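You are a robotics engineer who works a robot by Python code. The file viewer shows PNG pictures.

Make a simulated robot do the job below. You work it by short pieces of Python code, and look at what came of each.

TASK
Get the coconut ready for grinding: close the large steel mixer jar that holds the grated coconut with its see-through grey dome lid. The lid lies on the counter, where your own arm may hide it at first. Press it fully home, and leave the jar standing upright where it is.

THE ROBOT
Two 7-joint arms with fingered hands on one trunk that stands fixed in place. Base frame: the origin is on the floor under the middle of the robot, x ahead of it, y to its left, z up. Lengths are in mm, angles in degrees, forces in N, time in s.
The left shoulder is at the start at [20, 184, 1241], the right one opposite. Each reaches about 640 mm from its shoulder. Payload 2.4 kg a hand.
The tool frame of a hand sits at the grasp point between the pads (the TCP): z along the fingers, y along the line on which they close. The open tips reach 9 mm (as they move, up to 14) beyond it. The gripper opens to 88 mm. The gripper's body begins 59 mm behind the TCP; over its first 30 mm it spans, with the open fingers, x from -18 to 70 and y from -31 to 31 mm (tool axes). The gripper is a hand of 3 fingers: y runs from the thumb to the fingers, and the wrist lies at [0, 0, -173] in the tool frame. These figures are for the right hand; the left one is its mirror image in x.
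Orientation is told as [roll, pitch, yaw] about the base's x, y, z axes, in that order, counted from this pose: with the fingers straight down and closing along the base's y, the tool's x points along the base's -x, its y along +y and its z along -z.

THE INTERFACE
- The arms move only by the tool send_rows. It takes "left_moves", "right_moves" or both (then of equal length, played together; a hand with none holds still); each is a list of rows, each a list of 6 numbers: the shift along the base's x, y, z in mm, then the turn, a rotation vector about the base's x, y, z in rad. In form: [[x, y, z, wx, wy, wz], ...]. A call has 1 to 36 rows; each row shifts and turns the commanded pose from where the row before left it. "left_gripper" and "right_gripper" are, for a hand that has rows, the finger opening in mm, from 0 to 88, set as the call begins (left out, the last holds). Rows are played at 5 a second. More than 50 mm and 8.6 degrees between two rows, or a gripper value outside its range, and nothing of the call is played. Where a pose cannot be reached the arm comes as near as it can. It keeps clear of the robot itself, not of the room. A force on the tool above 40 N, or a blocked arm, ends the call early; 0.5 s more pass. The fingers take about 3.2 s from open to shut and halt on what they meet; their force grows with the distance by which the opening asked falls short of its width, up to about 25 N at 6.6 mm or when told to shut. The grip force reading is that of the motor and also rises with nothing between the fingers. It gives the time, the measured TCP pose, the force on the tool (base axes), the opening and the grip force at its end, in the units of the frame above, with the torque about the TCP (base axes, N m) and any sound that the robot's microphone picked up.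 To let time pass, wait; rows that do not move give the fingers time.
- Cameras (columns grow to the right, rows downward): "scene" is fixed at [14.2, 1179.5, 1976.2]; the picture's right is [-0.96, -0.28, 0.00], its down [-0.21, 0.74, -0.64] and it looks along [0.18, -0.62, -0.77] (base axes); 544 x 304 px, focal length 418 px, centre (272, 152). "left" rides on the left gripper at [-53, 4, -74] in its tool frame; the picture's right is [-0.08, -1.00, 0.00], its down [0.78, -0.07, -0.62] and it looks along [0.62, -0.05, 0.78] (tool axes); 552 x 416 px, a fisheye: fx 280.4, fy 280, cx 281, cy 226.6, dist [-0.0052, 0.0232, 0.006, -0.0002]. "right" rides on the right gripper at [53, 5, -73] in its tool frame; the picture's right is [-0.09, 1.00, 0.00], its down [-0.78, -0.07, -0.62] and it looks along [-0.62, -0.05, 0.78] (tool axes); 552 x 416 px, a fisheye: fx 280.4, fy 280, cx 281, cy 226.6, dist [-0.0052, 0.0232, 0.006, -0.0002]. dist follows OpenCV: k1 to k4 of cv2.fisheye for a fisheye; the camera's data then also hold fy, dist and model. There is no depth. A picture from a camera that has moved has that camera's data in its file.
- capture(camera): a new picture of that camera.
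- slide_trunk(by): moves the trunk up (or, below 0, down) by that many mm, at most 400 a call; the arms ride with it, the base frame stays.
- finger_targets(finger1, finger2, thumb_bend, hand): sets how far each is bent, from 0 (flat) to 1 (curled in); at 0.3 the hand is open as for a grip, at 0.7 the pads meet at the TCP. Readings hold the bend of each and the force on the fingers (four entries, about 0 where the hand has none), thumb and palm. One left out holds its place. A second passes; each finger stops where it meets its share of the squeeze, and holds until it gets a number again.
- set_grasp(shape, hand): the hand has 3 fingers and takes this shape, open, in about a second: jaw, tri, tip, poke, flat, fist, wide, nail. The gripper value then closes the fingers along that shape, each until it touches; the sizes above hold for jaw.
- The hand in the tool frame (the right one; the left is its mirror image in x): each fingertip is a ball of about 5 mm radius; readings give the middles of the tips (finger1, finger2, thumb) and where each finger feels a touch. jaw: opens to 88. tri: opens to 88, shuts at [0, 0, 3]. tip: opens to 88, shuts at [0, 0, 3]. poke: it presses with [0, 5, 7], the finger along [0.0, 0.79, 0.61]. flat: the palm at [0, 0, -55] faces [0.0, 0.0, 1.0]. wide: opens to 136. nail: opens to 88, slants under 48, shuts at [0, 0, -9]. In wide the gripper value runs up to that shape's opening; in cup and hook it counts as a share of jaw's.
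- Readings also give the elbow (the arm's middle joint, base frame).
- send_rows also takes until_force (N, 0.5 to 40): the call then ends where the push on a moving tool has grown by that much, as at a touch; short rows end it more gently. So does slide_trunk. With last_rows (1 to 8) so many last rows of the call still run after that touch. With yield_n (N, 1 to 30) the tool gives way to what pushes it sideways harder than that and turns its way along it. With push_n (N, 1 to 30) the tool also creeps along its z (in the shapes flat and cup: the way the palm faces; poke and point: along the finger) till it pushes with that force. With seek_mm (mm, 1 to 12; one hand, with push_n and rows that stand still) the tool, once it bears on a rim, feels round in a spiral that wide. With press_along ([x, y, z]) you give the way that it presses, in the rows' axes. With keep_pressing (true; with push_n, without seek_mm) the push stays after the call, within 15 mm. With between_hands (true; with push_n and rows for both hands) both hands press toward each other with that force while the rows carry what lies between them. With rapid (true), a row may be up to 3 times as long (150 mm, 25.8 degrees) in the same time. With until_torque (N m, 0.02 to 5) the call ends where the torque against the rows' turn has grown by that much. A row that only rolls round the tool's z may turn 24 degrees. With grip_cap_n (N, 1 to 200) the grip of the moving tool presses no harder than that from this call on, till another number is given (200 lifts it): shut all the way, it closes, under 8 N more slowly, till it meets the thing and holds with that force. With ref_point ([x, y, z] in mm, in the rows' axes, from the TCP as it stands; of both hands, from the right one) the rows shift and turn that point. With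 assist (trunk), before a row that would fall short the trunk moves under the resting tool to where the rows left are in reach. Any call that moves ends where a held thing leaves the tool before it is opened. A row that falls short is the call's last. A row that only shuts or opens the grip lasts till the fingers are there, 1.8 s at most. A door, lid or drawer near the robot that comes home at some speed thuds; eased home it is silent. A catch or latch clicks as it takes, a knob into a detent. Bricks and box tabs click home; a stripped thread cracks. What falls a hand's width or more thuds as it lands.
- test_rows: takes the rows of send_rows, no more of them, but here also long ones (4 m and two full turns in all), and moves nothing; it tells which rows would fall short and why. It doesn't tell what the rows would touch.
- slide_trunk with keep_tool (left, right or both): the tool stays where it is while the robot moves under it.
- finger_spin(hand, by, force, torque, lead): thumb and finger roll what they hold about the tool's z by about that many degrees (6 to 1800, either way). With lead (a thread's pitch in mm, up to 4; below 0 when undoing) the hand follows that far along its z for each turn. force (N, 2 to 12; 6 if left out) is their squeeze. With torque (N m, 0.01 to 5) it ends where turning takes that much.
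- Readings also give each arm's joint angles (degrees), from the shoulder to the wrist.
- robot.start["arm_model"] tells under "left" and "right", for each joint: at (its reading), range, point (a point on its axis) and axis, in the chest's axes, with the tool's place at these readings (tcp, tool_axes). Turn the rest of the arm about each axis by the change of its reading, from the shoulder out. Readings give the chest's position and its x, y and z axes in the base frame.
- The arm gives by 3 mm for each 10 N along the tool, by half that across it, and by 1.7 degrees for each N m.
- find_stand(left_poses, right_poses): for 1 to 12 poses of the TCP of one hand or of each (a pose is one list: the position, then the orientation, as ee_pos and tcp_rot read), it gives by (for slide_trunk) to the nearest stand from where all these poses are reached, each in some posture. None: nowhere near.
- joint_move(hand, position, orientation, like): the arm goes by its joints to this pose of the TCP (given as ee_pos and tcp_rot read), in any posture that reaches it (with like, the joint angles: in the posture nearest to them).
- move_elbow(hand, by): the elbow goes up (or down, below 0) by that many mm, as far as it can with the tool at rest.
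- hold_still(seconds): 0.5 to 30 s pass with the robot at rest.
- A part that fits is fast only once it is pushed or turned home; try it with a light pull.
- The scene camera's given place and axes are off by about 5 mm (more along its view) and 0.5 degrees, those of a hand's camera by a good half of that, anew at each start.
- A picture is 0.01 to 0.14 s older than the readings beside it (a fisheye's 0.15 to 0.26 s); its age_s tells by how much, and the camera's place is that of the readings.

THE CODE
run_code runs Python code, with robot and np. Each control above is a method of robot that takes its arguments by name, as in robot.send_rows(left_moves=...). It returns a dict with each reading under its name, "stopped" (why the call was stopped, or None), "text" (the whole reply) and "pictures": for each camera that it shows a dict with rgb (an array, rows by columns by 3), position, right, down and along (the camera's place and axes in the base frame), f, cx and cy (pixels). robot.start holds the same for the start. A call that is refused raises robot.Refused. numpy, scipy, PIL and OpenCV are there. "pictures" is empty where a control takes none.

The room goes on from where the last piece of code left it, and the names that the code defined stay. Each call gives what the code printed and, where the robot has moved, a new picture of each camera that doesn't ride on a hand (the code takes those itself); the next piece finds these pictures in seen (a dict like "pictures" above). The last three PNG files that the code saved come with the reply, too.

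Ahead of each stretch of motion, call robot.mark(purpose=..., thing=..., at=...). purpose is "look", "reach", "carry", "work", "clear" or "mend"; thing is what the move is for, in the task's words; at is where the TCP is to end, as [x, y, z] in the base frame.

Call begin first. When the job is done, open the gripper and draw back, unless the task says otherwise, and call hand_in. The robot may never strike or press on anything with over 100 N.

Request:
begin()

```text
The code runs in /workdir/runs/start0.
t: 0.0
left_ee_pos: [27.2, 466.7, 1225.6]
left_tcp_rot: [-0.1, 0.0, 0.0]
left_force: [0.6, 1.0, 0.2]
left_wrist_torque: [0.03, 0.03, 0.04]
left_grip_width: 88.2
left_grasp_force: 0.0
left_shape: jaw
left_bend: [0.3, 0.3, 0.3]
left_finger forces: [0.1, 0.0, 0.0, 0.0, 0.0, 0.0]
left_fingertips: [[-7.6, 49.7, 3.3], [6.9, 48.5, 3.1], [-0.6, -49.4, 3.1]]
left_joint angles: [143.8, 17.3, -111.1, 104.6, 40.6, -78.1, -36.5]
left_elbow: [143.1, 279.9, 1423.8]
right_ee_pos: [273.7, 26.9, 1262.1]
right_tcp_rot: [0.0, -0.1, 0.1]
right_force: [-0.2, 0.1, -0.3]
right_wrist_torque: [-0.02, 0.02, 0.01]
right_grip_width: 88.0
right_grasp_force: 0.0
right_shape: jaw
right_bend: [0.3, 0.3, 0.3]
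right_finger forces: [0.1, 0.0, 0.0, 0.0, 0.0, 0.0]
right_fingertips: [[7.7, 49.2, 3.3], [-8.3, 49.0, 4.0], [0.3, -49.7, 2.9]]
right_joint angles: [152.9, -2.6, 55.2, 81.4, -20.9, -80.9, -34.1]
right_elbow: [141.0, -153.9, 1447.8]
trunk travel left (down, up): [-454.0, 376.0]
chest position: [0.3, -0.0, 1240.7]
chest axes: [[1.0, 0.0, -0.0002], [0.0, 1.0, -0.0001], [0.0002, 0.0001, 1.0]]
at 0 s; pictures: scene
```

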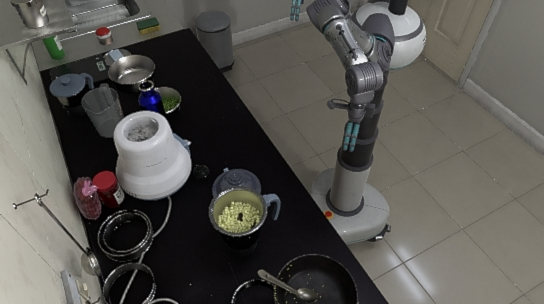

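```python
from PIL import Image
import cv2, json
print(robot.start.keys())
print(robot.start['arm_model'])
pics={}
for c in ['scene','left','right']:
    r=robot.capture(camera=c)
    p=r['pictures'][c]; pics[c]=p
    print(c,{k:v for k,v in p.items() if k!='rgb'})
    im=Image.fromarray(p['rgb']); im=im.resize((im.width*(3 if c=='scene' else 2),im.height*(3 if c=='scene' else 2)),Image.LANCZOS); im.save(c+'.png')
```

```text
dict_keys(['stopped', 'text', 't', 'left_ee_pos', 'left_tcp_rot', 'left_force', 'left_wrist_torque', 'left_grip_width', 'left_grasp_force', 'left_shape', 'left_bend', 'left_finger forces', 'left_fingertips', 'left_joint angles', 'left_elbow', 'right_ee_pos', 'right_tcp_rot', 'right_force', 'right_wrist_torque', 'right_grip_width', 'right_grasp_force', 'right_shape', 'right_bend', 'right_finger forces', 'right_fingertips', 'right_joint angles', 'right_elbow', 'trunk travel left (down, up)', 'chest position', 'chest axes', 'pictures', 'arm_model'])
{'left': {'at': [143.81, 17.27, -111.06, 104.64, 40.64, -78.08, -36.48], 'range': [[-66.0, 170.0], [-23.0, 147.0], [-147.0, 147.0], [2.0, 144.0], [-164.0, 164.0], [-115.0, 115.0], [-172.0, 172.0]], 'point': [[19.8, 123.0, 0.3], [19.8, 184.1, 0.3], [60.2, 205.4, 55.6], [142.7, 278.5, 184.3], [112.9, 347.5, 189.3], [25.7, 465.7, 158.3], [25.7, 465.8, 103.3]], 'axis': [[0.0, -1.0, -0.0001], [-0.8072, -0.0001, 0.5903], [-0.5637, -0.2968, -0.7708], [-0.6903, -0.3432, 0.6369], [0.5813, -0.7872, 0.2059], [0.8043, 0.5942, 0.0006], [-0.0001, -0.0009, 1.0]], 'slides': [False, False, False, False, False, False, False], 'tcp': [25.7, 465.9, -14.7], 'tool_axes': [[-1.0, 0.0004, -0.0001], [0.0004, 1.0, 0.0009], [0.0001, 0.0009, -1.0]]}, 'right': {'at': [152.85, -2.62, 55.24, 81.44, -20.9, -80.86, -34.1], 'range': [[-66.0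, 170.0], [-23.0, 147.0], [-147.0, 147.0], [2.0, 144.0], [-164.0, 164.0], [-115.0, 115.0], [-172.0, 172.0]], 'point': [[19.8, -123.4, 0.2], [19.8, -184.5, 0.2], [52.5, -181.2, 64.0], [141.6, -152.1, 205.2], [190.6, -96.3, 218.2], [273.6, 26.6, 194.5], [273.6, 26.6, 139.5]], 'axis': [[0.0, -1.0, -0.0001], [0.8899, 0.0001, -0.4562], [0.4557, 0.0456, 0.889], [-0.743, 0.5695, 0.3516], [0.5526, 0.8183, -0.1578], [0.8288, -0.5596, 0.0007], [0.0012, 0.0005, -1.0]], 'slides': [False, False, False, False, False, False, False], 'tcp': [273.8, 26.7, 21.4], 'tool_axes': [[-1.0, -0.0013, -0.0012], [-0.0013, 1.0, 0.0005], [0.0012, 0.0005, -1.0]]}}
scene {'position': array([  14.2, 1179.5, 1976.2]), 'right': array([-0.9611, -0.2762,  0.    ]), 'down': array([-0.2114,  0.7356, -0.6436]), 'along': array([ 0.1778, -0.6185, -0.7654]), 'f': 417.6, 'cx': 272.0, 'cy': 152.0, 'age_s': 0.028}
left {'position': array([  80.8,  470.6, 1298.8]), 'right': array([ 0.084 , -0.9964, -0.001 ]), 'down': array([-0.7817, -0.0664,  0.6202]), 'along': array([-0.6181, -0.0513, -0.7844]), 'f': 280.4, 'cx': 281.0, 'cy': 226.6, 'fy': 280.0, 'dist': array([-0.0052,  0.0232,  0.006 , -0.0002]), 'model': 'fisheye', 'age_s': 0.19}
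right {'position': array([ 220.3,   32.5, 1335.5]), 'right': array([ 8.270e-02,  9.966e-01, -4.000e-04]), 'down': array([ 0.7811, -0.0645,  0.621 ]), 'along': array([ 0.6189, -0.0517, -0.7838]), 'f': 280.4, 'cx': 281.0, 'cy': 226.6, 'fy': 280.0, 'dist': array([-0.0052,  0.0232,  0.006 , -0.0002]), 'model': 'fisheye', 'age_s': 0.178}
at 0 s; pictures: scene.png, left.png, right.png
```

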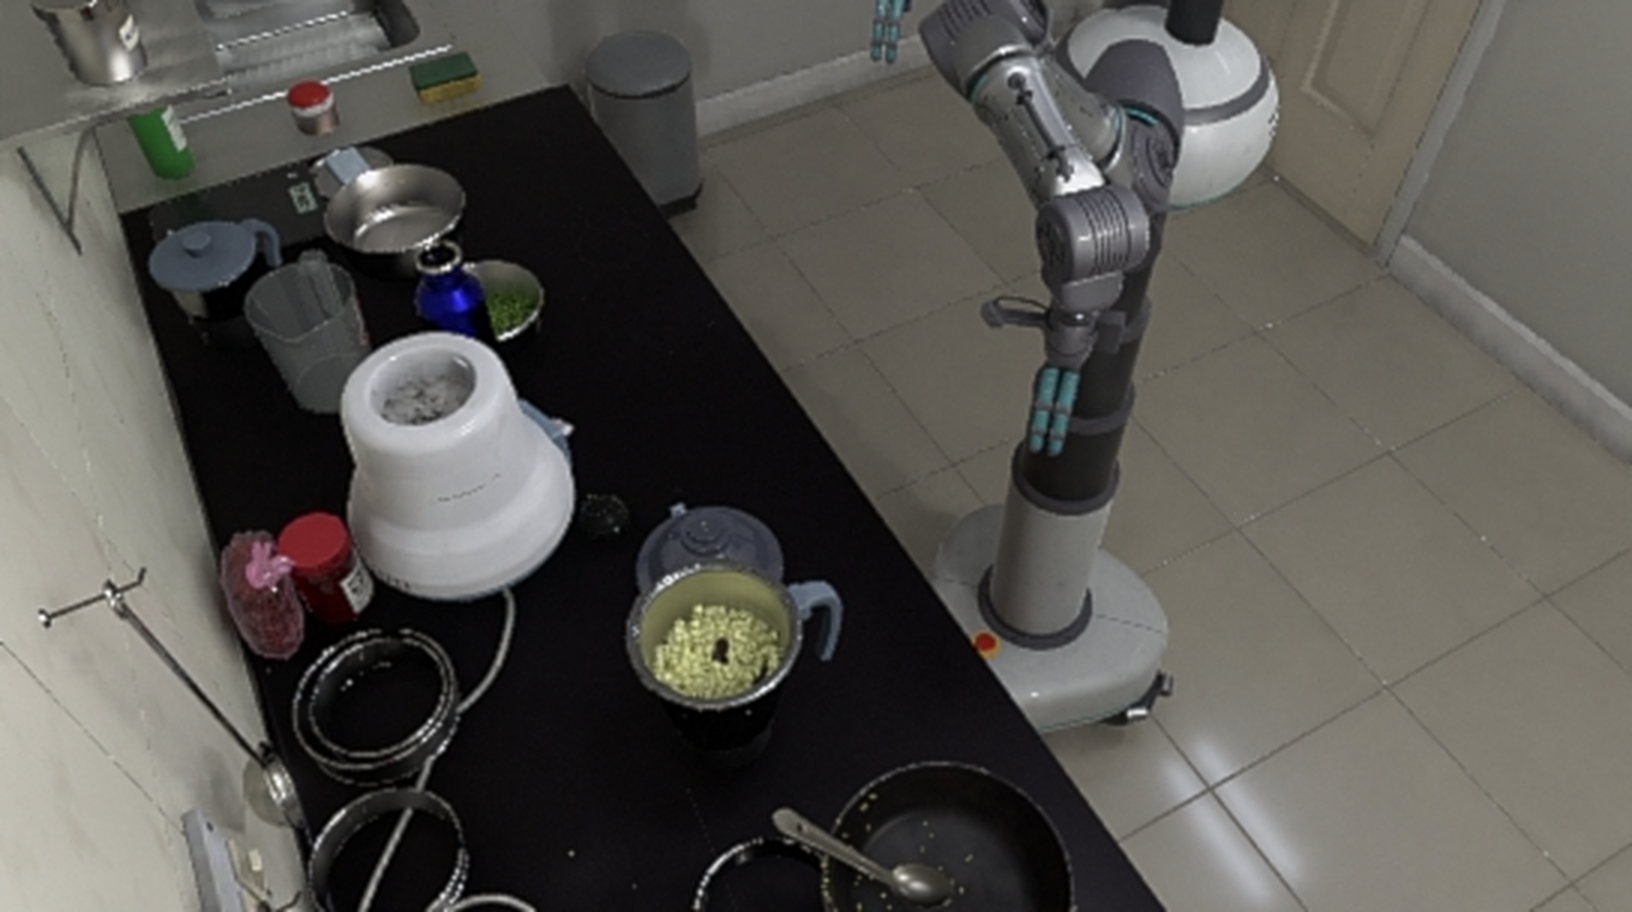

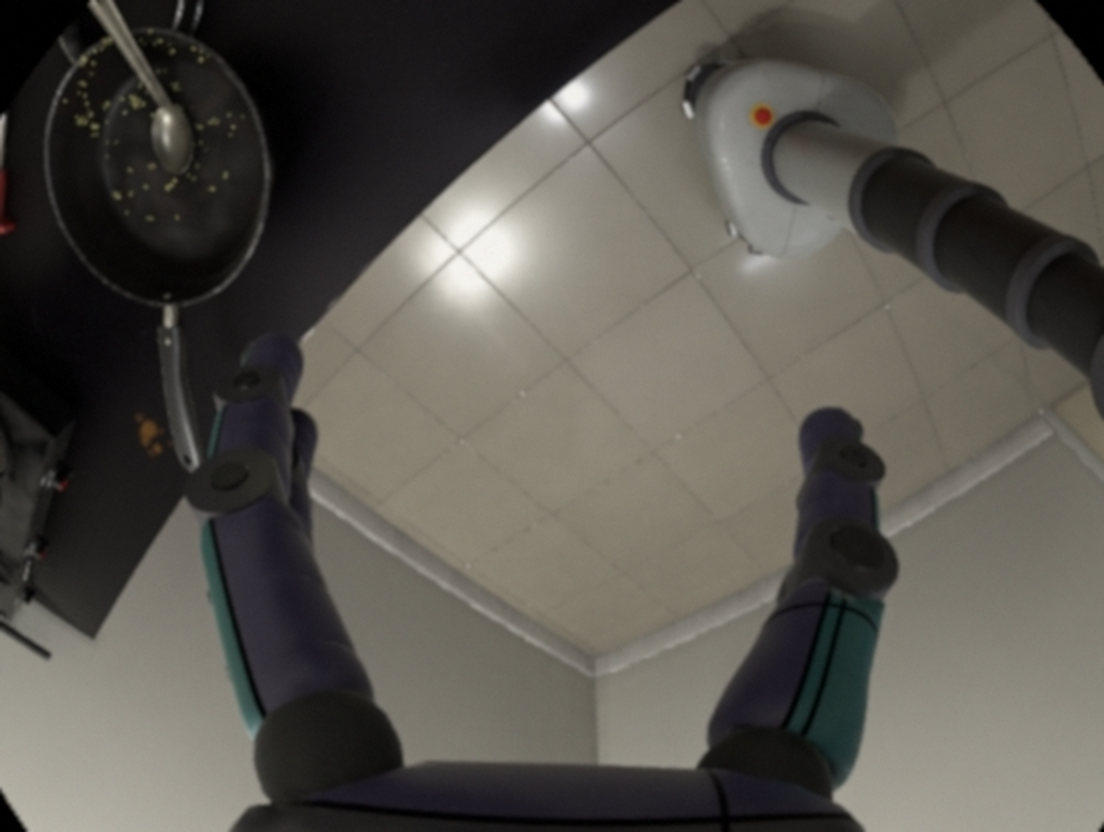

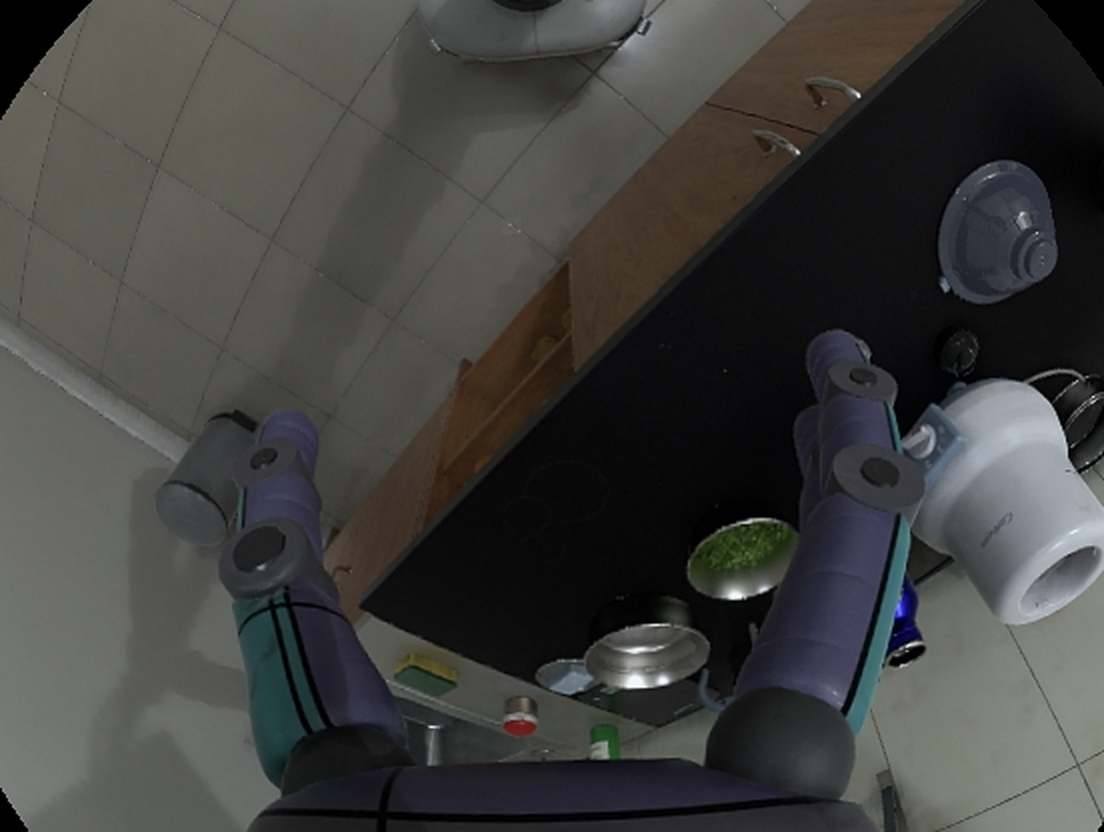

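```python
def ray(p,u,v):
    if p.get('model')=='fisheye':
        K=np.array([[p['f'],0,p['cx']],[0,p['fy'],p['cy']],[0,0,1]])
        xd=(u-p['cx'])/p['f']; yd=(v-p['cy'])/p['fy']; rd=np.hypot(xd,yd); th=rd;k=p['dist']
        for i in range(30):
            th=th-(th*(1+k[0]*th**2+k[1]*th**4+k[2]*th**6+k[3]*th**8)-rd)/(1+3*k[0]*th**2+5*k[1]*th**4+7*k[2]*th**6+9*k[3]*th**8)
        s=np.sin(th)/max(rd,1e-9); d=np.array([xd*s,yd*s,np.cos(th)])
    else:
        d=np.array([(u-p['cx'])/p['f'],(v-p['cy'])/p['f'],1])
    d=d[0]*p['right']+d[1]*p['down']+d[2]*p['along']
    return np.array(p['position'],float),d/np.linalg.norm(d)
def proj(p,X):
    X=np.atleast_2d(X)-p['position']; x=X@p['right'];y=X@p['down'];z=X@p['along']
    if p.get('model')=='fisheye':
        r=np.hypot(x,y);th=np.arctan2(r,z);k=p['dist'];td=th*(1+k[0]*th**2+k[1]*th**4+k[2]*th**6+k[3]*th**8)
        return np.stack([p['cx']+p['f']*td*x/r,p['cy']+p['fy']*td*y/r],1)
    return np.stack([p['cx']+p['f']*x/z,p['cy']+p['f']*y/z],1)
def tri(rs):
    A=np.zeros((3,3));b=np.zeros(3)
    for o,d in rs:
        M=np.eye(3)-np.outer(d,d);A+=M;b+=M@o
    X=np.linalg.solve(A,b)
    return X,[np.linalg.norm(np.cross(X-o,d)) for o,d in rs]
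def onz(p,u,v,z):
    o,d=ray(p,u,v);return o+d*(z-o[2])/d[2]
def crop(p,box,s,name,gam=1.0,pts=None):
    a=p['rgb'].astype(float)/255; a=(a**gam*255).astype(np.uint8)
    im=Image.fromarray(a).crop(box);im=im.resize((im.width*s,im.height*s),Image.BICUBIC)
    a=np.array(im)
    if pts is not None:
        for q,col in pts:
            for u,v in q:
                cv2.circle(a,(int(round((u-box[0]+.5)*s-.5)),int(round((v-box[1]+.5)*s-.5))),1,col,-1)
    Image.fromarray(a).save(name)
def unc(box,s,x,y): return (x+.5)/s-.5+box[0],(y+.5)/s-.5+box[1]
crop(pics['scene'],(190,155,300,265),9,'a.png',0.7)
crop(pics['right'],(450,65,552,195),8,'b.png',0.7)
print(tri([ray(pics['scene'],705/3,530/3),ray(pics['right'],1042/2,260/2)]))
print(tri([ray(pics['scene'],679/3,509/3),ray(pics['right'],944/2,285/2)]))
print(tri([ray(pics['scene'],568/3,85/3),ray(pics['right'],361/2,606/2)]))
```

```text
(array([343.27670963, 464.27805289, 933.70986782]), [np.float64(3.89167725472061), np.float64(3.8916772547204332)])
(array([400.03113812, 401.37692146, 870.62409307]), [np.float64(3.507216471551528), np.float64(3.5072164715513905)])
(array([ 834.53518386, -309.28049689,  881.95845248]), [np.float64(0.49438859457568707), np.float64(0.49438859457545253)])
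at 0 s; pictures: a.png, b.png
```

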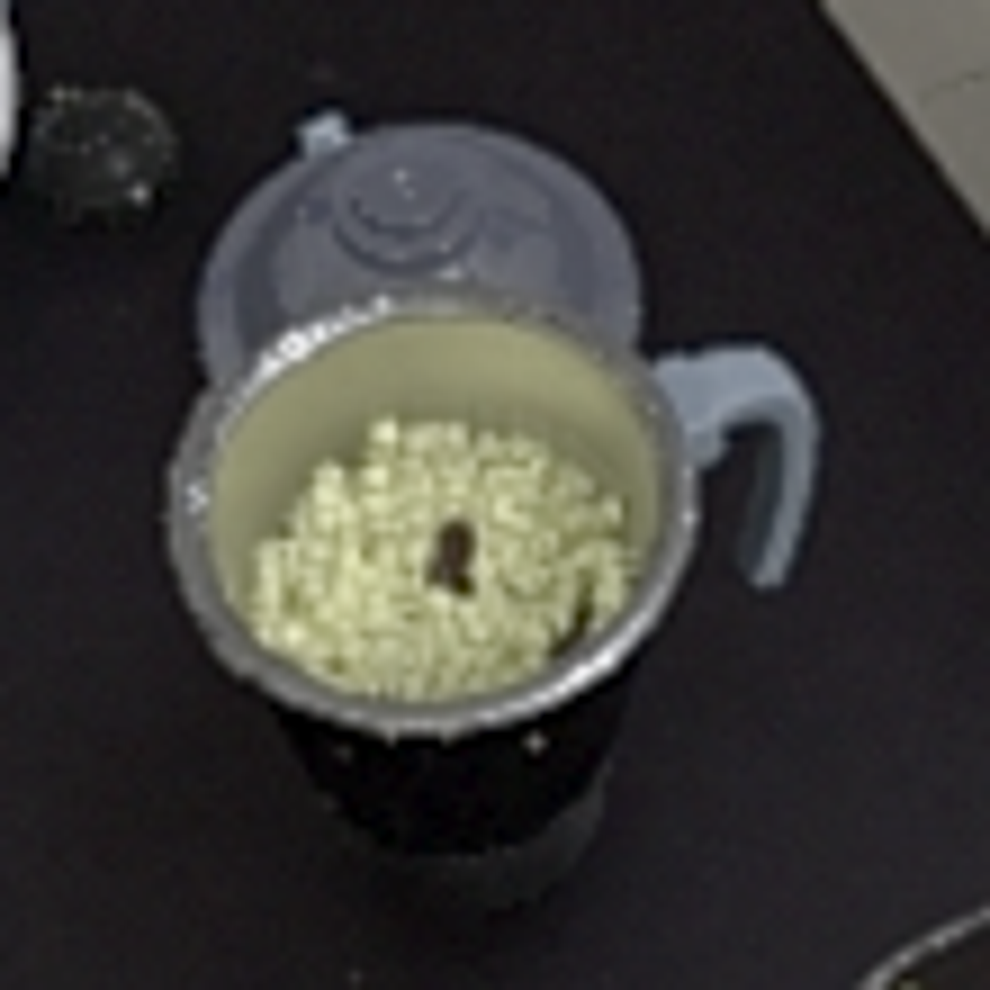

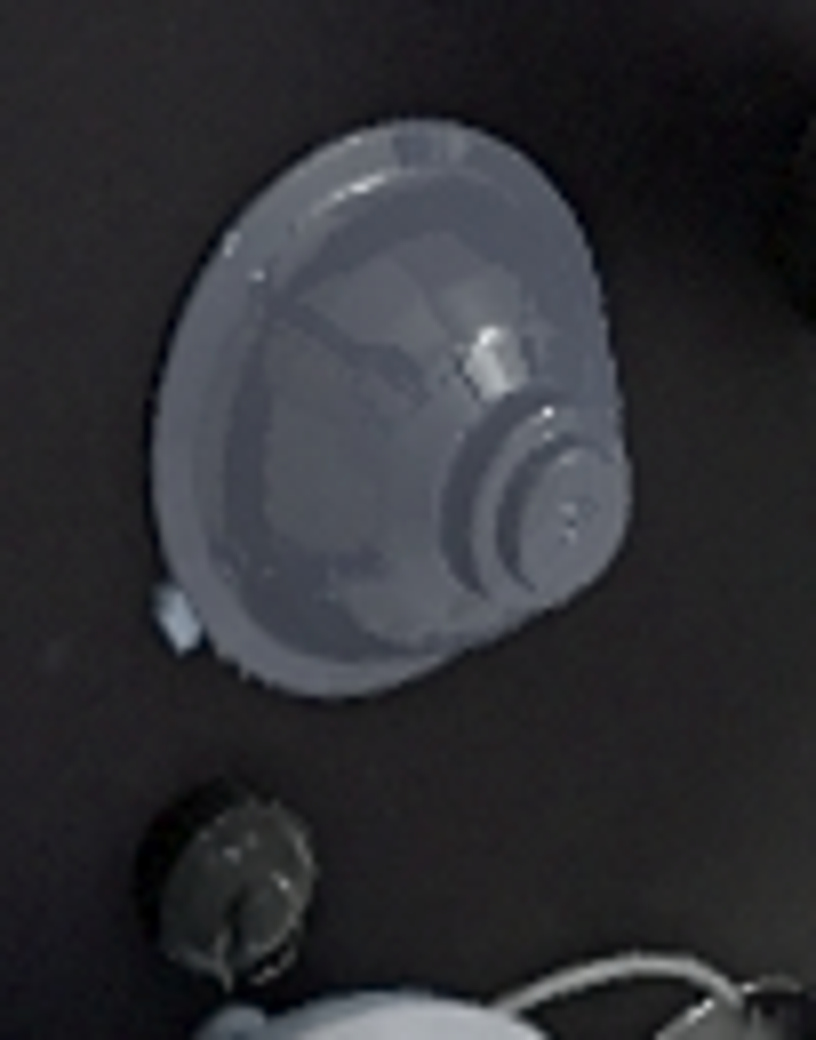

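```python
from scipy.optimize import least_squares
from scipy.spatial.transform import Rotation as Rot
def fitc(P):
    P=np.array(P);A=np.c_[2*P[:,:2],np.ones(len(P))];b=(P[:,:2]**2).sum(1);s=np.linalg.lstsq(A,b,rcond=None)[0];r=np.sqrt(s[2]+s[0]**2+s[1]**2)
    return np.round([s[0],s[1],r,np.std(np.linalg.norm(P[:,:2]-s[:2],axis=1))],1)
bs=(190,155,300,265);br=(450,65,552,195)
lid_s=[unc(bs,9,*q) for q in [(203,370),(198,310),(215,245),(260,185),(370,128),(440,121),(510,136),(580,180),(625,240),(641,300)]]
lid_r=[unc(br,8,*q) for q in [(420,118),(340,138),(270,195),(200,290),(160,400),(153,490),(170,570),(230,660),(290,692),(350,696),(400,680),(490,137),(550,190)]]
top_r=[unc(br,8,*q) for q in [(585,447),(550,462),(525,510),(522,555),(545,595),(590,582),(622,545),(632,495),(615,457)]]
jar_s=[unc(bs,9,*q) for q in [(168,510),(185,430),(235,365),(310,315),(430,285),(540,298),(630,350),(685,430),(697,510),(670,600),(600,675),(510,725),(420,737),(320,720),(230,665),(182,585)]]
for z in [860,870,880,890]:
    print(z,fitc([onz(pics['scene'],*q,z) for q in lid_s]),fitc([onz(pics['right'],*q,z) for q in lid_r]))
for z in [930,940,950,960]:
    print('top',z,fitc([onz(pics['right'],*q,z) for q in top_r]),onz(pics['scene'],*unc(bs,9,403,190),z))
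for z in [1020,1040,1060,1080,1100]:
    print('jar',z,fitc([onz(pics['scene'],*q,z) for q in jar_s]))
print(onz(pics['scene'],*unc(bs,9,480,910),875))
print([onz(pics['scene'],*unc(bs,9,*q),1040) for q in [(680,400),(770,370)]])
```

```text
860 [344.6 455.8  79.9   1. ] [348.1 467.8  78.4   0.9]
870 [341.6 462.3  79.2   1. ] [345.4 458.6  76.8   0.8]
880 [338.7 468.8  78.5   1. ] [342.7 449.5  75.1   0.8]
890 [335.7 475.3  77.7   1. ] [340.  440.3  73.5   0.8]
top 930 [347.8 470.9  18.8   0.5] [343.64603896 459.4420052  930.        ]
top 940 [344.7 460.1  18.3   0.5] [340.49706134 466.32460886 940.        ]
top 950 [341.6 449.3  17.9   0.5] [337.34808371 473.20721252 950.        ]
top 960 [338.4 438.5  17.4   0.5] [334.19910609 480.08981618 960.        ]
jar 1020 [2.687e+02 6.275e+02 7.870e+01 5.000e-01]
jar 1040 [2.633e+02 6.390e+02 7.710e+01 5.000e-01]
jar 1060 [2.580e+02 6.506e+02 7.550e+01 5.000e-01]
jar 1080 [2.527e+02 6.621e+02 7.380e+01 5.000e-01]
jar 1100 [2.474e+02 6.737e+02 7.220e+01 5.000e-01]
[243.11235141 683.58945751 875.        ]
[array([ 204.00430835,  585.98768636, 1040.        ]), array([ 181.19694675,  568.28848956, 1040.        ])]
at 0 s; pictures: none, as the robot has not moved
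```

```python
for pitch in [0,-15,-20,-25,-30,-35]:
    try:
        r=robot.find_stand(left_poses=[[343,461,930,0,pitch,45],[343,461,1150,0,pitch,45],[260,648,1150,0,pitch,62],[260,648,1100,0,pitch,62]])
        print(pitch,r['text'])
    except robot.Refused as e: print(pitch,e)
def fitrz(p,pts,c):
    def f(x): return [np.linalg.norm(onz(p,*q,x[1])[:2]-c)-x[0] for q in pts]
    s=least_squares(f,[20,930]);return s.x.round(1),np.abs(s.fun).max().round(1)
c=np.array([344.7,460.1])
for pts in [[(560,432),(520,460),(500,520),(510,570)],[(560,405),(510,440),(475,510),(480,570)],[(540,385),(470,420),(442,500),(455,570)]]:
    print(fitrz(pics['right'],[unc(br,8,*q) for q in pts],c))
```

```text
0 by: None
-15 by: None
-20 by: None
-25 by: None
-30 by: 0.0
-35 by: 0.0
(array([ 19. , 932.7]), np.float64(0.8))
(array([ 25.6, 931.9]), np.float64(0.4))
(array([ 26. , 919.1]), np.float64(0.8))
at 0 s; pictures: scene
```

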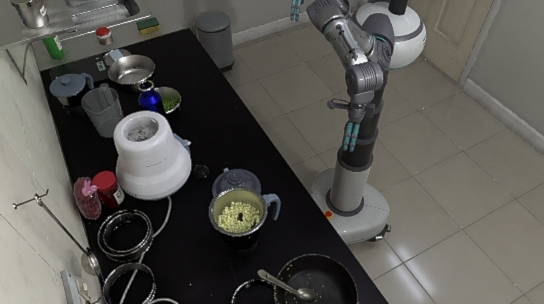

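```python
R0=np.diag([-1.,1,-1])
def RR(e): return Rot.from_euler('xyz',e,degrees=True)
cur={'p':np.array(robot.start['left_ee_pos'],float),'R':RR(robot.start['left_tcp_rot'])}
def mkrows(p,e=None,n=8,ease=True):
    p=np.array(p,float);R=cur['R'] if e is None else RR(e)
    w=(R*cur['R'].inv()).as_rotvec();d=p-cur['p']
    t=np.linspace(0,1,n+1);s=0.4*t+0.6*(3*t**2-2*t**3) if ease else t
    return [list(map(float,np.r_[d*k,w*k])) for k in np.diff(s)],p,R
def show(r):
    print('stopped',r['stopped'])
    print('\n'.join(l for l in r['text'].split('\n') if not l.startswith('right_') and not l.startswith('chest axes')))
def go(p,e=None,n=8,ease=True,**kw):
    rows,p,R=mkrows(p,e,n,ease)
    r=robot.send_rows(left_moves=rows,**kw);cur['p']=p;cur['R']=R;show(r);return r
def snap(name,s=2,gam=0.75):
    p=robot.capture(camera='left')['pictures']['left'];pics[name]=p;crop(p,(0,0,552,416),s,name+'.png',gam);return p
rows,_,_=mkrows([245,480,1160],[0,-30,48],10)
print(robot.test_rows(left_moves=rows+[[98,-19,-160,0,0,0],[0,0,-75,0,0,0],[0,0,230,0,0,0],[-83,187,0,0,0,0.244],[0,0,-60,0,0,0]])['text'])
```

```text
every row is in reach
left fingertips at the last pose, as now bent (base frame): [[219.0, 678.0, 1097.0], [213.0, 665.0, 1089.0], [304.0, 625.0, 1093.0]]
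at 0 s; pictures: scene
```

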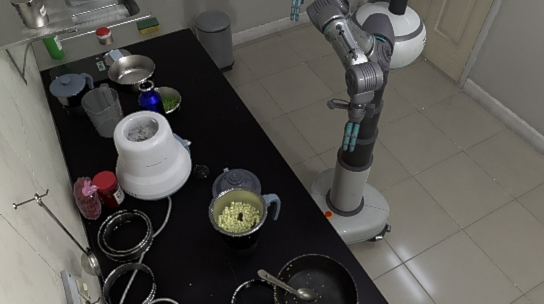

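```python
robot.mark(purpose='reach',thing='see-through grey dome lid',at=[343,461,927])
r=go([245,470,1160],[0,-30,48],10,left_gripper=76)
p=snap('L1')
```

```text
stopped None
t: 2.5
left_ee_pos: [244.1, 469.5, 1159.5]
left_tcp_rot: [0.4, -30.1, 47.8]
left_force: [0.7, 0.2, 0.5]
left_wrist_torque: [0.01, 0.02, 0.01]
left_grip_width: 74.7
left_grasp_force: 0.1
left_shape: jaw
left_bend: [0.35, 0.35, 0.37]
left_finger forces: [0.0, 0.1, 0.0, 0.1, 0.0, 0.0]
left_fingertips: [[-8.0, 43.3, 3.5], [7.7, 42.7, 3.1], [0.1, -43.9, 2.6]]
left_joint angles: [120.9, -4.1, -83.4, 117.1, 92.9, -59.9, 18.7]
left_elbow: [229.3, 191.1, 1363.3]
left joints allow a turn about the tool's z of: [190.0, -150.0]
trunk travel left (down, up): [-454.0, 376.0]
chest position: [1.0, -0.3, 1240.8]
at 2 s; pictures: scene, L1.png
```

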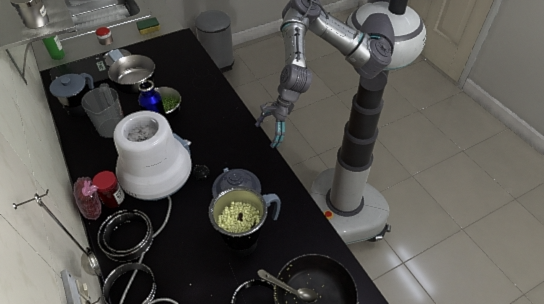

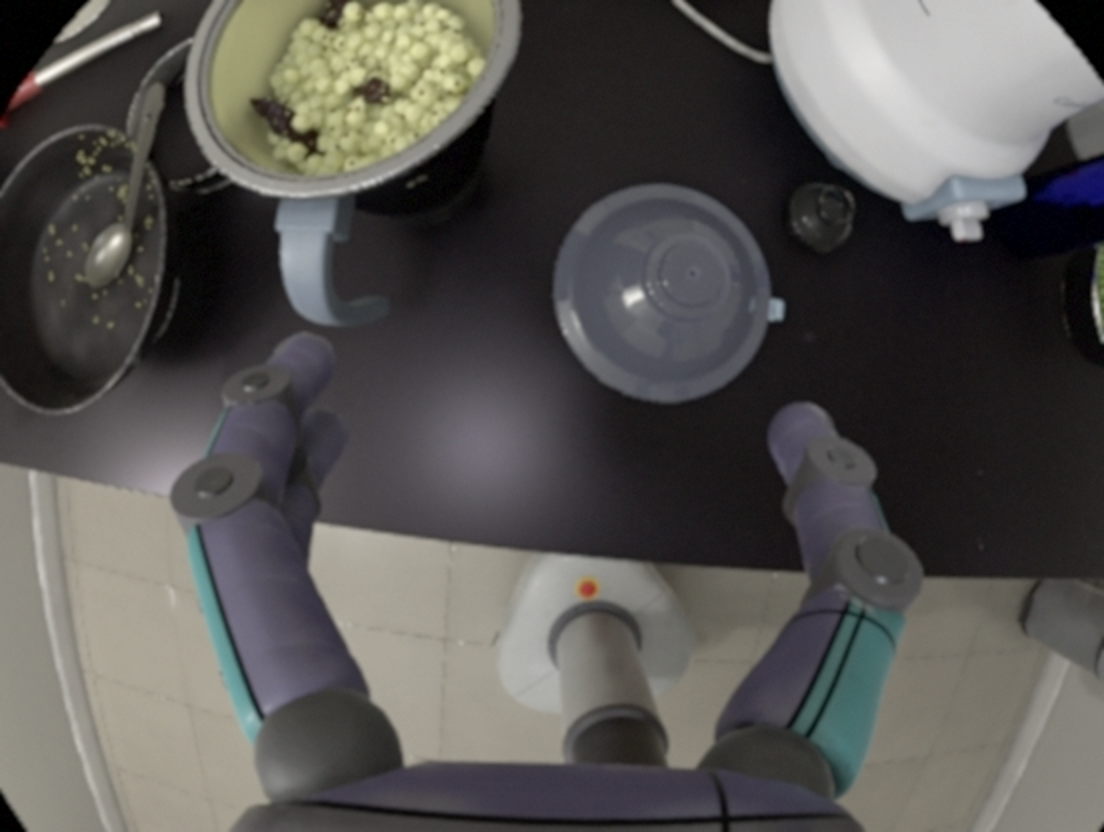

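```python
b1=(265,80,405,210);b2=(80,0,280,170)
crop(pics['L1'],b1,7,'a.png',0.8);crop(pics['L1'],b2,6,'b.png',0.8)
print({k:v for k,v in pics['L1'].items() if k!='rgb'})
```

```text
{'position': array([ 248.6,  479.2, 1248.9]), 'right': array([ 0.7913, -0.6104,  0.0346]), 'down': array([-0.6083, -0.7803,  0.1456]), 'along': array([-0.0619, -0.1363, -0.9887]), 'f': 280.4, 'cx': 281.0, 'cy': 226.6, 'fy': 280.0, 'dist': array([-0.0052,  0.0232,  0.006 , -0.0002]), 'model': 'fisheye', 'age_s': 0.202}
at 2 s; pictures: a.png, b.png
```

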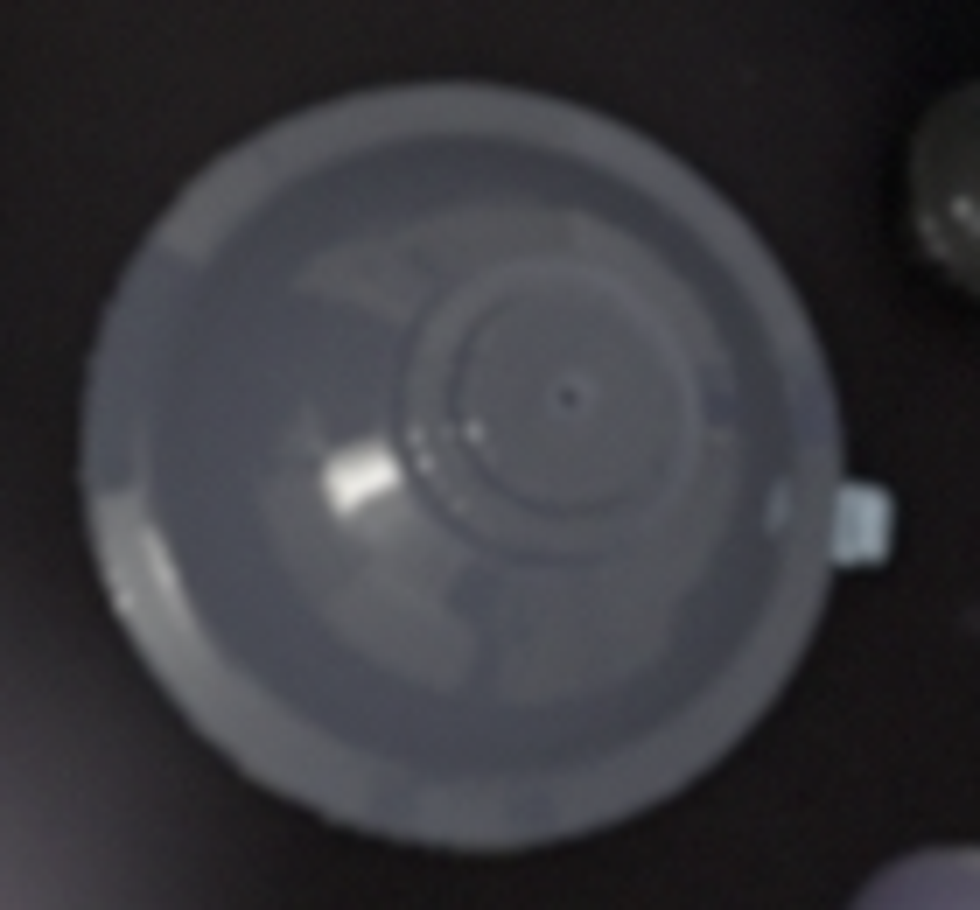

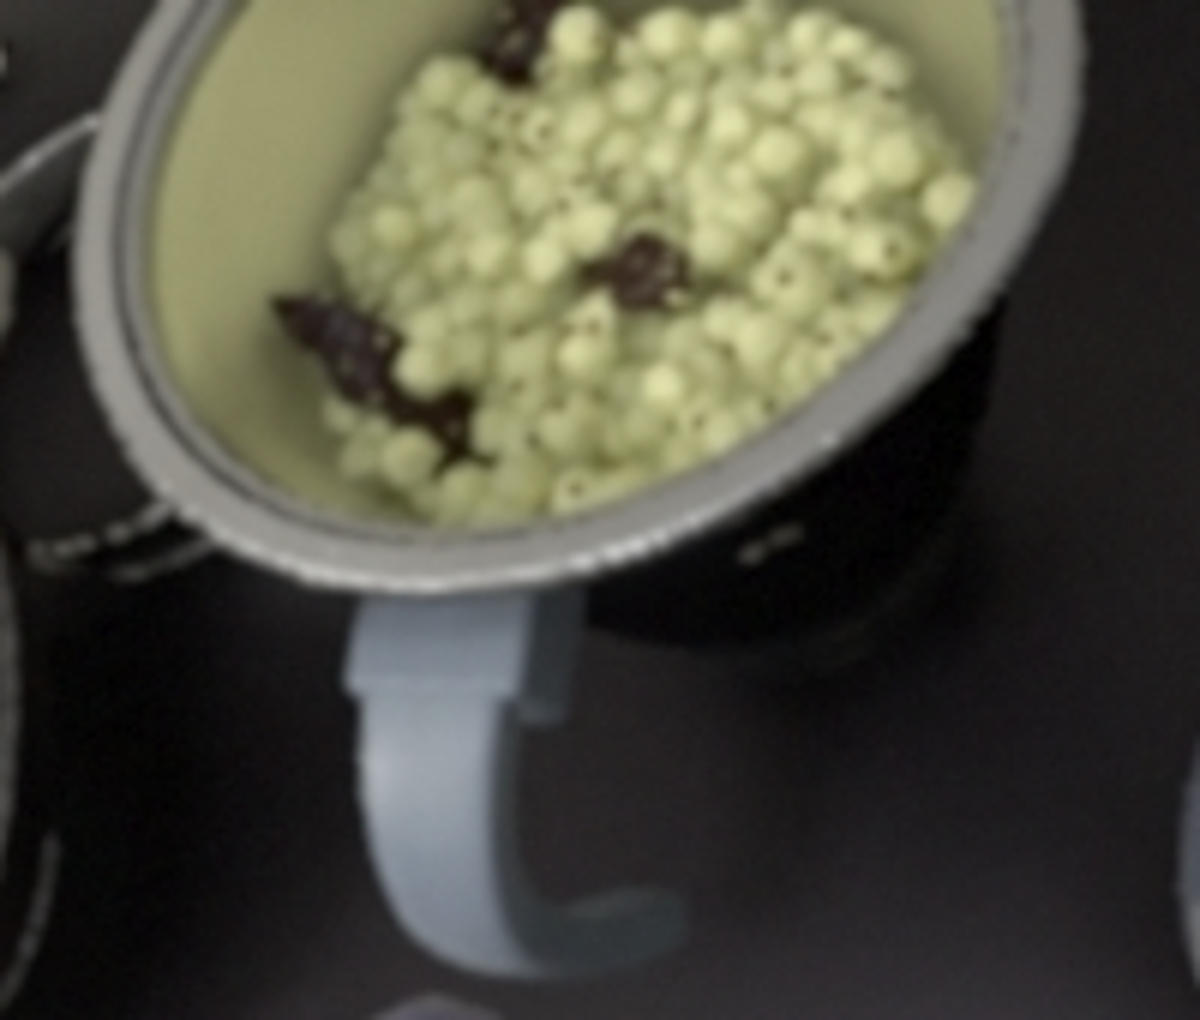

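```python
lid_1=[unc(b1,7,*q) for q in [(450,80),(330,100),(210,170),(120,280),(82,420),(95,550),(160,690),(280,795),(400,845),(500,853),(640,812),(760,710),(825,590),(843,450),(810,320),(730,200),(600,108)]]
jar_1=[unc(b2,6,*q) for q in [(160,5),(105,110),(76,240),(88,370),(140,475),(230,548),(330,585),(450,596),(600,575),(750,515),(880,425),(980,320),(1050,200),(1083,80)]]
jarin_1=[unc(b2,6,*q) for q in [(207,5),(150,110),(121,240),(140,365),(200,460),(320,522),(450,537),(600,510),(750,440),(880,340),(970,230),(1015,130),(1026,40)]]
for z in [860,870,880,890]:
    print(z,fitc([onz(pics['L1'],*q,z) for q in lid_1]))
for z in [930,940,950]: print(z,onz(pics['L1'],*unc(b1,7,568,397),z))
print(tri([ray(pics['L1'],*unc(b1,7,568,397)),ray(pics['right'],*unc(br,8,574,519))]))
for z in [1020,1030,1040,1050,1060]:
    print('jar',z,fitc([onz(pics['L1'],*q,z) for q in jar_1]),fitc([onz(pics['L1'],*q,z) for q in jarin_1]),fitc([onz(pics['scene'],*q,z) for q in jar_s]))
```

```text
860 [353.3 473.3  80.2   0.7]
870 [350.6 473.4  78.1   0.6]
880 [347.9 473.6  76.    0.6]
890 [345.2 473.7  74.    0.6]
930 [353.33363755 473.2361823  930.        ]
940 [350.04942189 473.42319446 940.        ]
950 [346.76520622 473.61020662 950.        ]
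(array([350.99910479, 473.17692462, 927.93830032]), [np.float64(2.8615244948865604), np.float64(2.8615244948864498)])
jar 1020 [2.732e+02 6.683e+02 8.540e+01 4.000e-01] [2.732e+02 6.682e+02 7.590e+01 4.000e-01] [2.687e+02 6.275e+02 7.870e+01 5.000e-01]
jar 1030 [2.721e+02 6.600e+02 8.170e+01 3.000e-01] [2.721e+02 6.600e+02 7.260e+01 4.000e-01] [2.660e+02 6.333e+02 7.790e+01 5.000e-01]
jar 1040 [2.710e+02 6.518e+02 7.800e+01 3.000e-01] [2.710e+02 6.517e+02 6.930e+01 4.000e-01] [2.633e+02 6.390e+02 7.710e+01 5.000e-01]
jar 1050 [2.700e+02 6.435e+02 7.430e+01 3.000e-01] [2.699e+02 6.435e+02 6.600e+01 4.000e-01] [2.607e+02 6.448e+02 7.630e+01 5.000e-01]
jar 1060 [2.689e+02 6.352e+02 7.050e+01 3.000e-01] [2.689e+02 6.352e+02 6.270e+01 4.000e-01] [2.580e+02 6.506e+02 7.550e+01 5.000e-01]
at 2 s; pictures: none, as the robot has not moved
```

```python
r=go([350,471,990],[0,-30,48],9)
p=snap('L2'); rL2=r
```

```text
stopped None
t: 4.9
left_ee_pos: [348.9, 468.8, 989.7]
left_tcp_rot: [0.5, -29.9, 47.8]
left_force: [-0.4, 0.0, 1.0]
left_wrist_torque: [0.0, 0.02, 0.01]
left_grip_width: 74.7
left_grasp_force: 0.1
left_shape: jaw
left_bend: [0.35, 0.35, 0.37]
left_finger forces: [0.0, 0.0, 0.0, 0.0, 0.0, 0.1]
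left_fingertips: [[-8.0, 43.3, 3.5], [7.7, 42.7, 3.1], [0.1, -43.9, 2.6]]
left_joint angles: [94.7, 1.1, -60.5, 89.6, 113.7, -40.3, 30.7]
left_elbow: [260.5, 212.0, 1248.3]
left joints allow a turn about the tool's z of: [250.0, -230.0]
trunk travel left (down, up): [-454.0, 376.0]
chest position: [0.1, -0.2, 1239.9]
at 5 s; pictures: scene, L2.png
```

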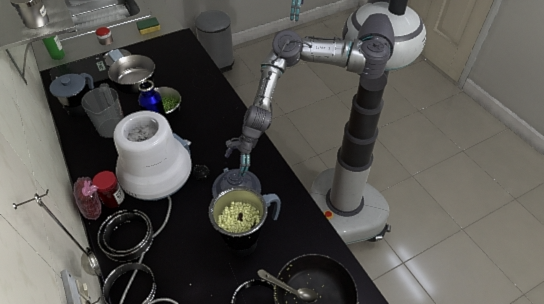

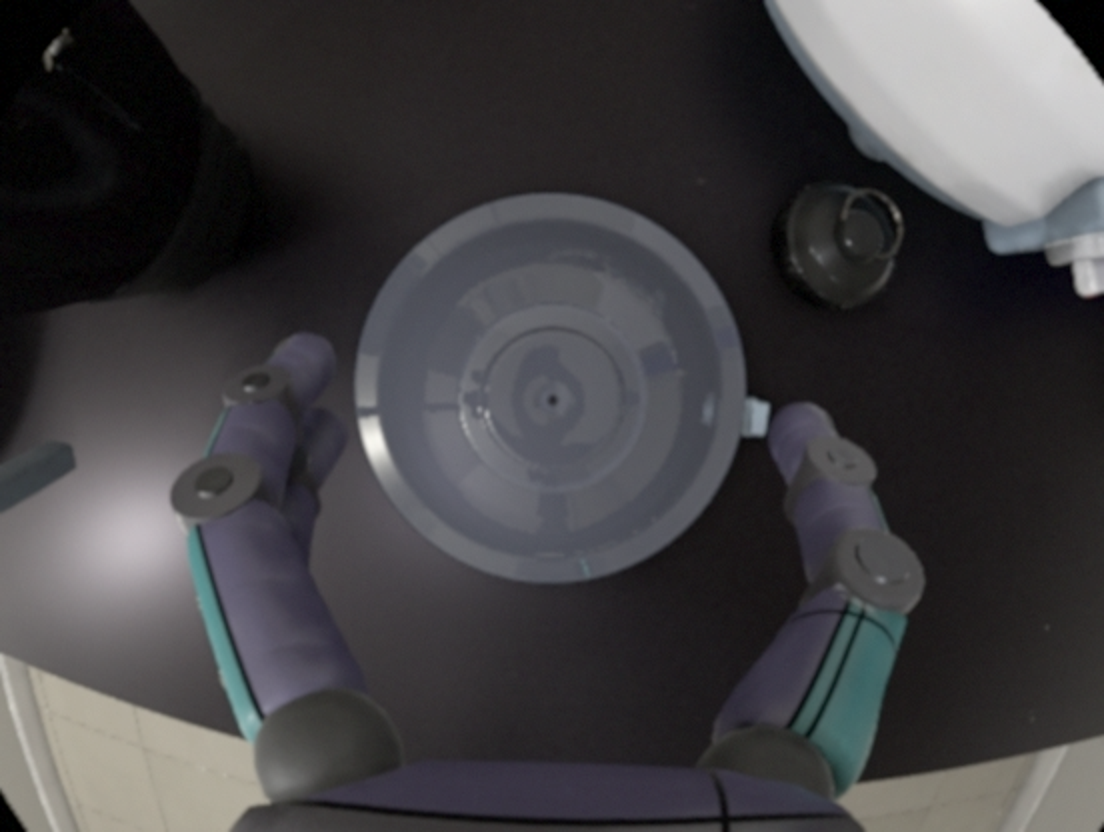

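```python
F=(0,0,552,416)
def toolR(r): return RR(r['left_tcp_rot']).as_matrix()@R0
def tips(r): return np.array(r['left_ee_pos'])+np.array(r['left_fingertips'])@toolR(r).T
def circ(c,r,z,n=90):
    a=np.linspace(0,2*np.pi,n,endpoint=False);return np.c_[c[0]+r*np.cos(a),c[1]+r*np.sin(a),np.full(n,z)]
p=pics['L2']
print(tips(rL2), proj(p,tips(rL2))*2+.5)
print(tri([ray(pics['L1'],*unc(b1,7,568,397)),ray(p,*unc(F,2,552.5,400))]))
print('tab',tri([ray(pics['L1'],*unc(b1,7,890,526)),ray(p,*unc(F,2,768,419))]))
lid_2=[unc(F,2,*q) for q in [(552,192),(460,215),(390,277),(355,385),(378,475),(450,553),(552,583),(650,556),(720,482),(746,385),(722,295),(650,219)]]
for z in [860,870,880]: print(z,fitc([onz(pics['L1'],*q,z) for q in lid_1]),fitc([onz(p,*q,z) for q in lid_2]))
b3=(120,85,440,305)
crop(p,b3,4,'a.png',0.8,[(proj(p,tips(rL2)),(255,0,0)),(proj(p,circ((350,472.5),26,930,40)),(0,255,0)),(proj(p,circ((350,472.5),18.5,938,30)),(255,255,0))])
crop(seen['scene'],(200,110,300,220),9,'b.png',0.7,[(proj(seen['scene'],tips(rL2)),(255,0,0))])
```

```text
[[322.50564228 504.19542037 990.98144355]
 [313.6782099  493.56172779 983.49739253]
 [382.34388382 440.36517624 987.06420177]] [[303.76647742 373.76200035]
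 [320.95630791 447.6944707 ]
 [792.17712195 447.72125981]]
(array([351.64642243, 472.20633232, 935.5250629 ]), [np.float64(1.1387351950973659), np.float64(1.1387351950973286)])
tab (array([411.20025577, 412.97248292, 879.4387854 ]), [np.float64(0.767632246608173), np.float64(0.7676322466081505)])
860 [353.3 473.3  80.2   0.7] [3.525e+02 4.706e+02 8.030e+01 4.000e-01]
870 [350.6 473.4  78.1   0.6] [3.526e+02 4.710e+02 7.670e+01 4.000e-01]
880 [347.9 473.6  76.    0.6] [3.527e+02 4.713e+02 7.310e+01 3.000e-01]
at 5 s; pictures: a.png, b.png
```

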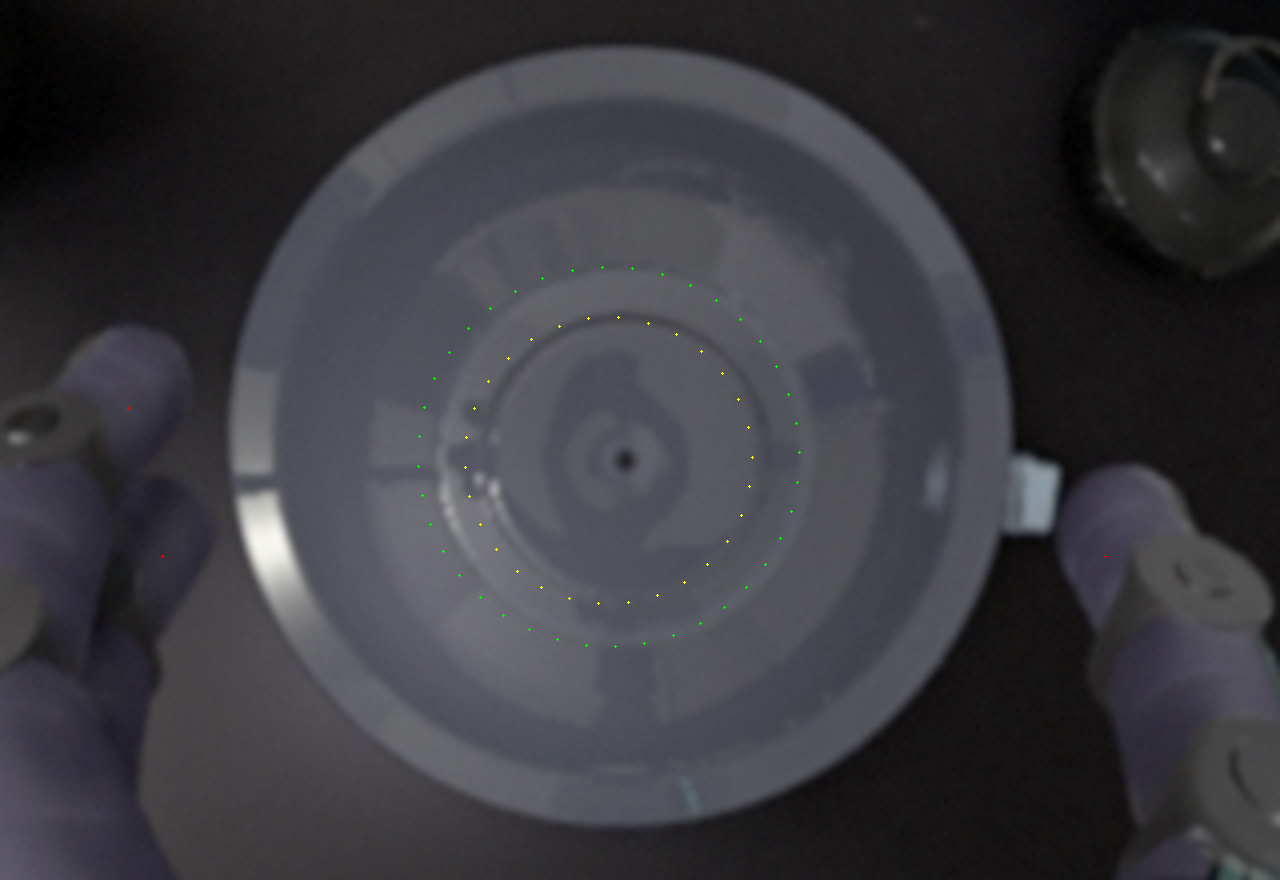

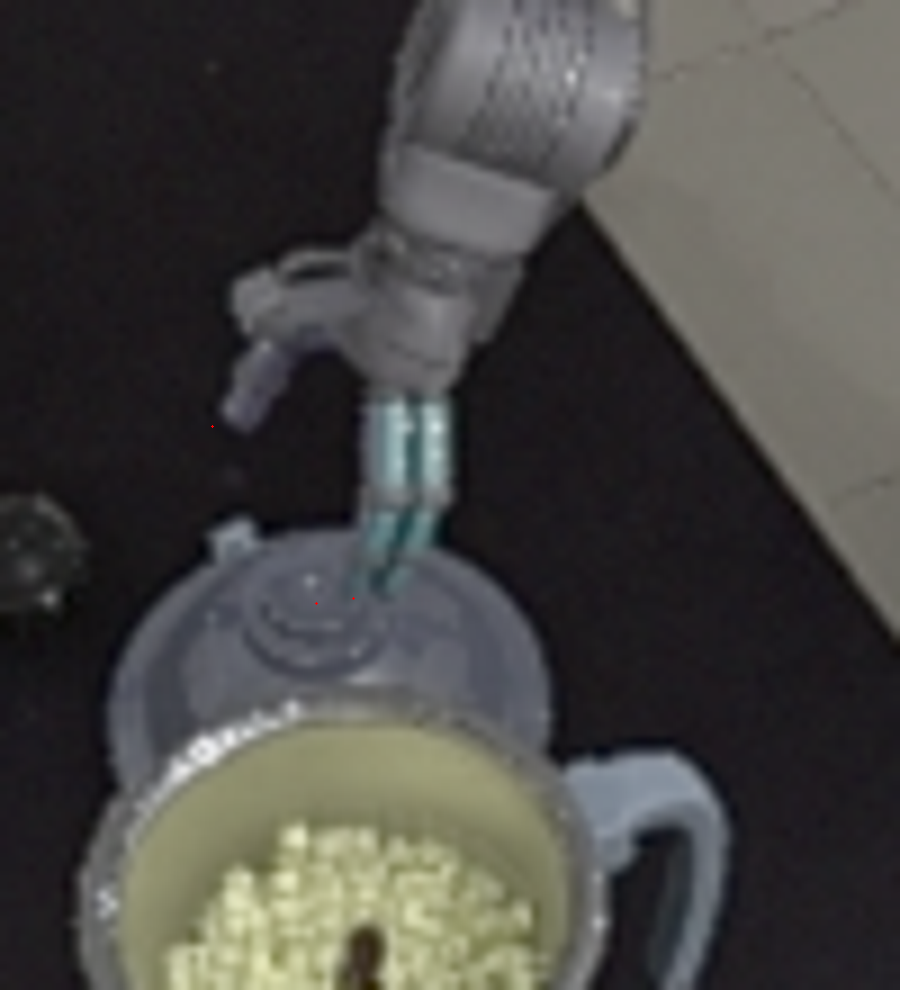

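```python
S2=seen['scene']
def adj(p,x):
    M=np.c_[p['right'],p['down'],p['along']];q=dict(p);q['position']=p['position']+M@x[:3]
    M2=M@Rot.from_rotvec(np.radians(x[3:6])).as_matrix();q['right'],q['down'],q['along']=M2.T;return q
def cres(p,pts,c,r,z):
    out=[]
    for q in pts:
        X=onz(p,*q,z);d=X[:2]-c;n=np.linalg.norm(d);Y=np.r_[c+d/n*r,z];T=np.r_[-d[1],d[0],0]/n
        a,b=proj(p,np.array([Y,Y+T]));t=(b-a)/np.linalg.norm(b-a);e=np.array(q)-a;out.append(e[0]*t[1]-e[1]*t[0])
    return np.array(out)
bb=(200,110,300,220)
tipS=np.array([unc(bb,9,*q) for q in [(356,584),(388,583),(243,412)]])
tipL=np.array([unc(b3,4,*q) for q in [(129,388),(158,532),(1122,530)]])
def rtips():
    r=robot.start;return np.array(r['right_ee_pos'])+np.array(r['right_fingertips'])@(RR(r['right_tcp_rot']).as_matrix()@R0).T
print(proj(pics['right'],rtips())*2)
def f(x):
    S=adj(pics['scene'],x[0:6]);Rr=adj(pics['right'],x[6:12]);L1=adj(pics['L1'],x[12:18]);L2=adj(pics['L2'],x[12:18])
    c=x[18:20];zt,rl,zl=x[20:23];cj=x[23:25];rj,zj=x[25:27]
    K=np.r_[c,zt]
    res=[x[0:3]/5,x[3:6]/.4,x[6:9]/2,x[9:12]/.25,x[12:15]/2,x[15:18]/.25]
    res+=[(proj(L1,K)[0]-unc(b1,7,568,397))/.5,(proj(L2,K)[0]-unc(F,2,552.5,400))/.7,(proj(Rr,K)[0]-unc(br,8,574,519))/.5,(proj(S,K)[0]-unc(bs,9,403,186))/.7]
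    res+=[cres(S,lid_s,c,rl,zl)/1.5,cres(Rr,lid_r,c,rl,zl)/1.5,cres(L1,lid_1,c,rl,zl)/1.5,cres(L2,lid_2,c,rl,zl)/1.5,cres(S,jar_s,cj,rj,zj),cres(L1,jar_1,cj,rj,zj)]
    res+=[((proj(S,tips(rL2))-tipS)/1).ravel()]
    return np.concatenate(res)
x0=np.r_[np.zeros(18),351,472,935,78,865,270,650,77,1042]
s=least_squares(f,x0);print(s.x.round(1));print(np.sqrt(np.diag(np.linalg.inv(s.jac.T@s.jac))).round(1),s.cost);X1=s.x
Rr=adj(pics['right'],X1[6:12])
for pts in [[(560,432),(520,460),(500,520),(510,570)],[(560,405),(510,440),(475,510),(480,570)],[(540,385),(470,420),(442,500),(455,570)]]:
    print(fitrz(Rr,[unc(br,8,*q) for q in pts],X1[18:20]))
crop(pics['right'],(370,150,470,270),8,'a.png',0.7,[(proj(pics['right'],rtips()),(255,0,0))])
```

```text
[[841.34341345 365.71316889]
 [822.51972134 438.55606394]
 [288.57982659 440.9842519 ]]
[-3.4000e+00  7.0000e-01 -4.0000e-01 -2.0000e-01 -3.0000e-01 -0.0000e+00
  2.0000e-01  1.4000e+00  2.0000e-01 -1.0000e-01  0.0000e+00  2.0000e-01
 -1.0000e-01  6.0000e-01  3.0000e-01 -4.0000e-01  1.0000e-01  3.0000e-01
  3.5100e+02  4.6960e+02  9.3270e+02  7.9400e+01  8.6250e+02  2.7060e+02
  6.4800e+02  7.6900e+01  1.0409e+03]
[4.  4.2 4.8 0.2 0.2 0.4 1.9 1.7 1.8 0.2 0.2 0.2 1.5 1.4 1.7 0.1 0.2 0.2
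 1.4 1.6 2.2 0.6 2.4 1.4 1.6 0.5 2.1] 10.192060507058232
(array([ 19.1, 926. ]), np.float64(1.1))
(array([ 26.1, 925.4]), np.float64(0.5))
(array([ 26.5, 912.3]), np.float64(1.0))
at 5 s; pictures: a.png
```

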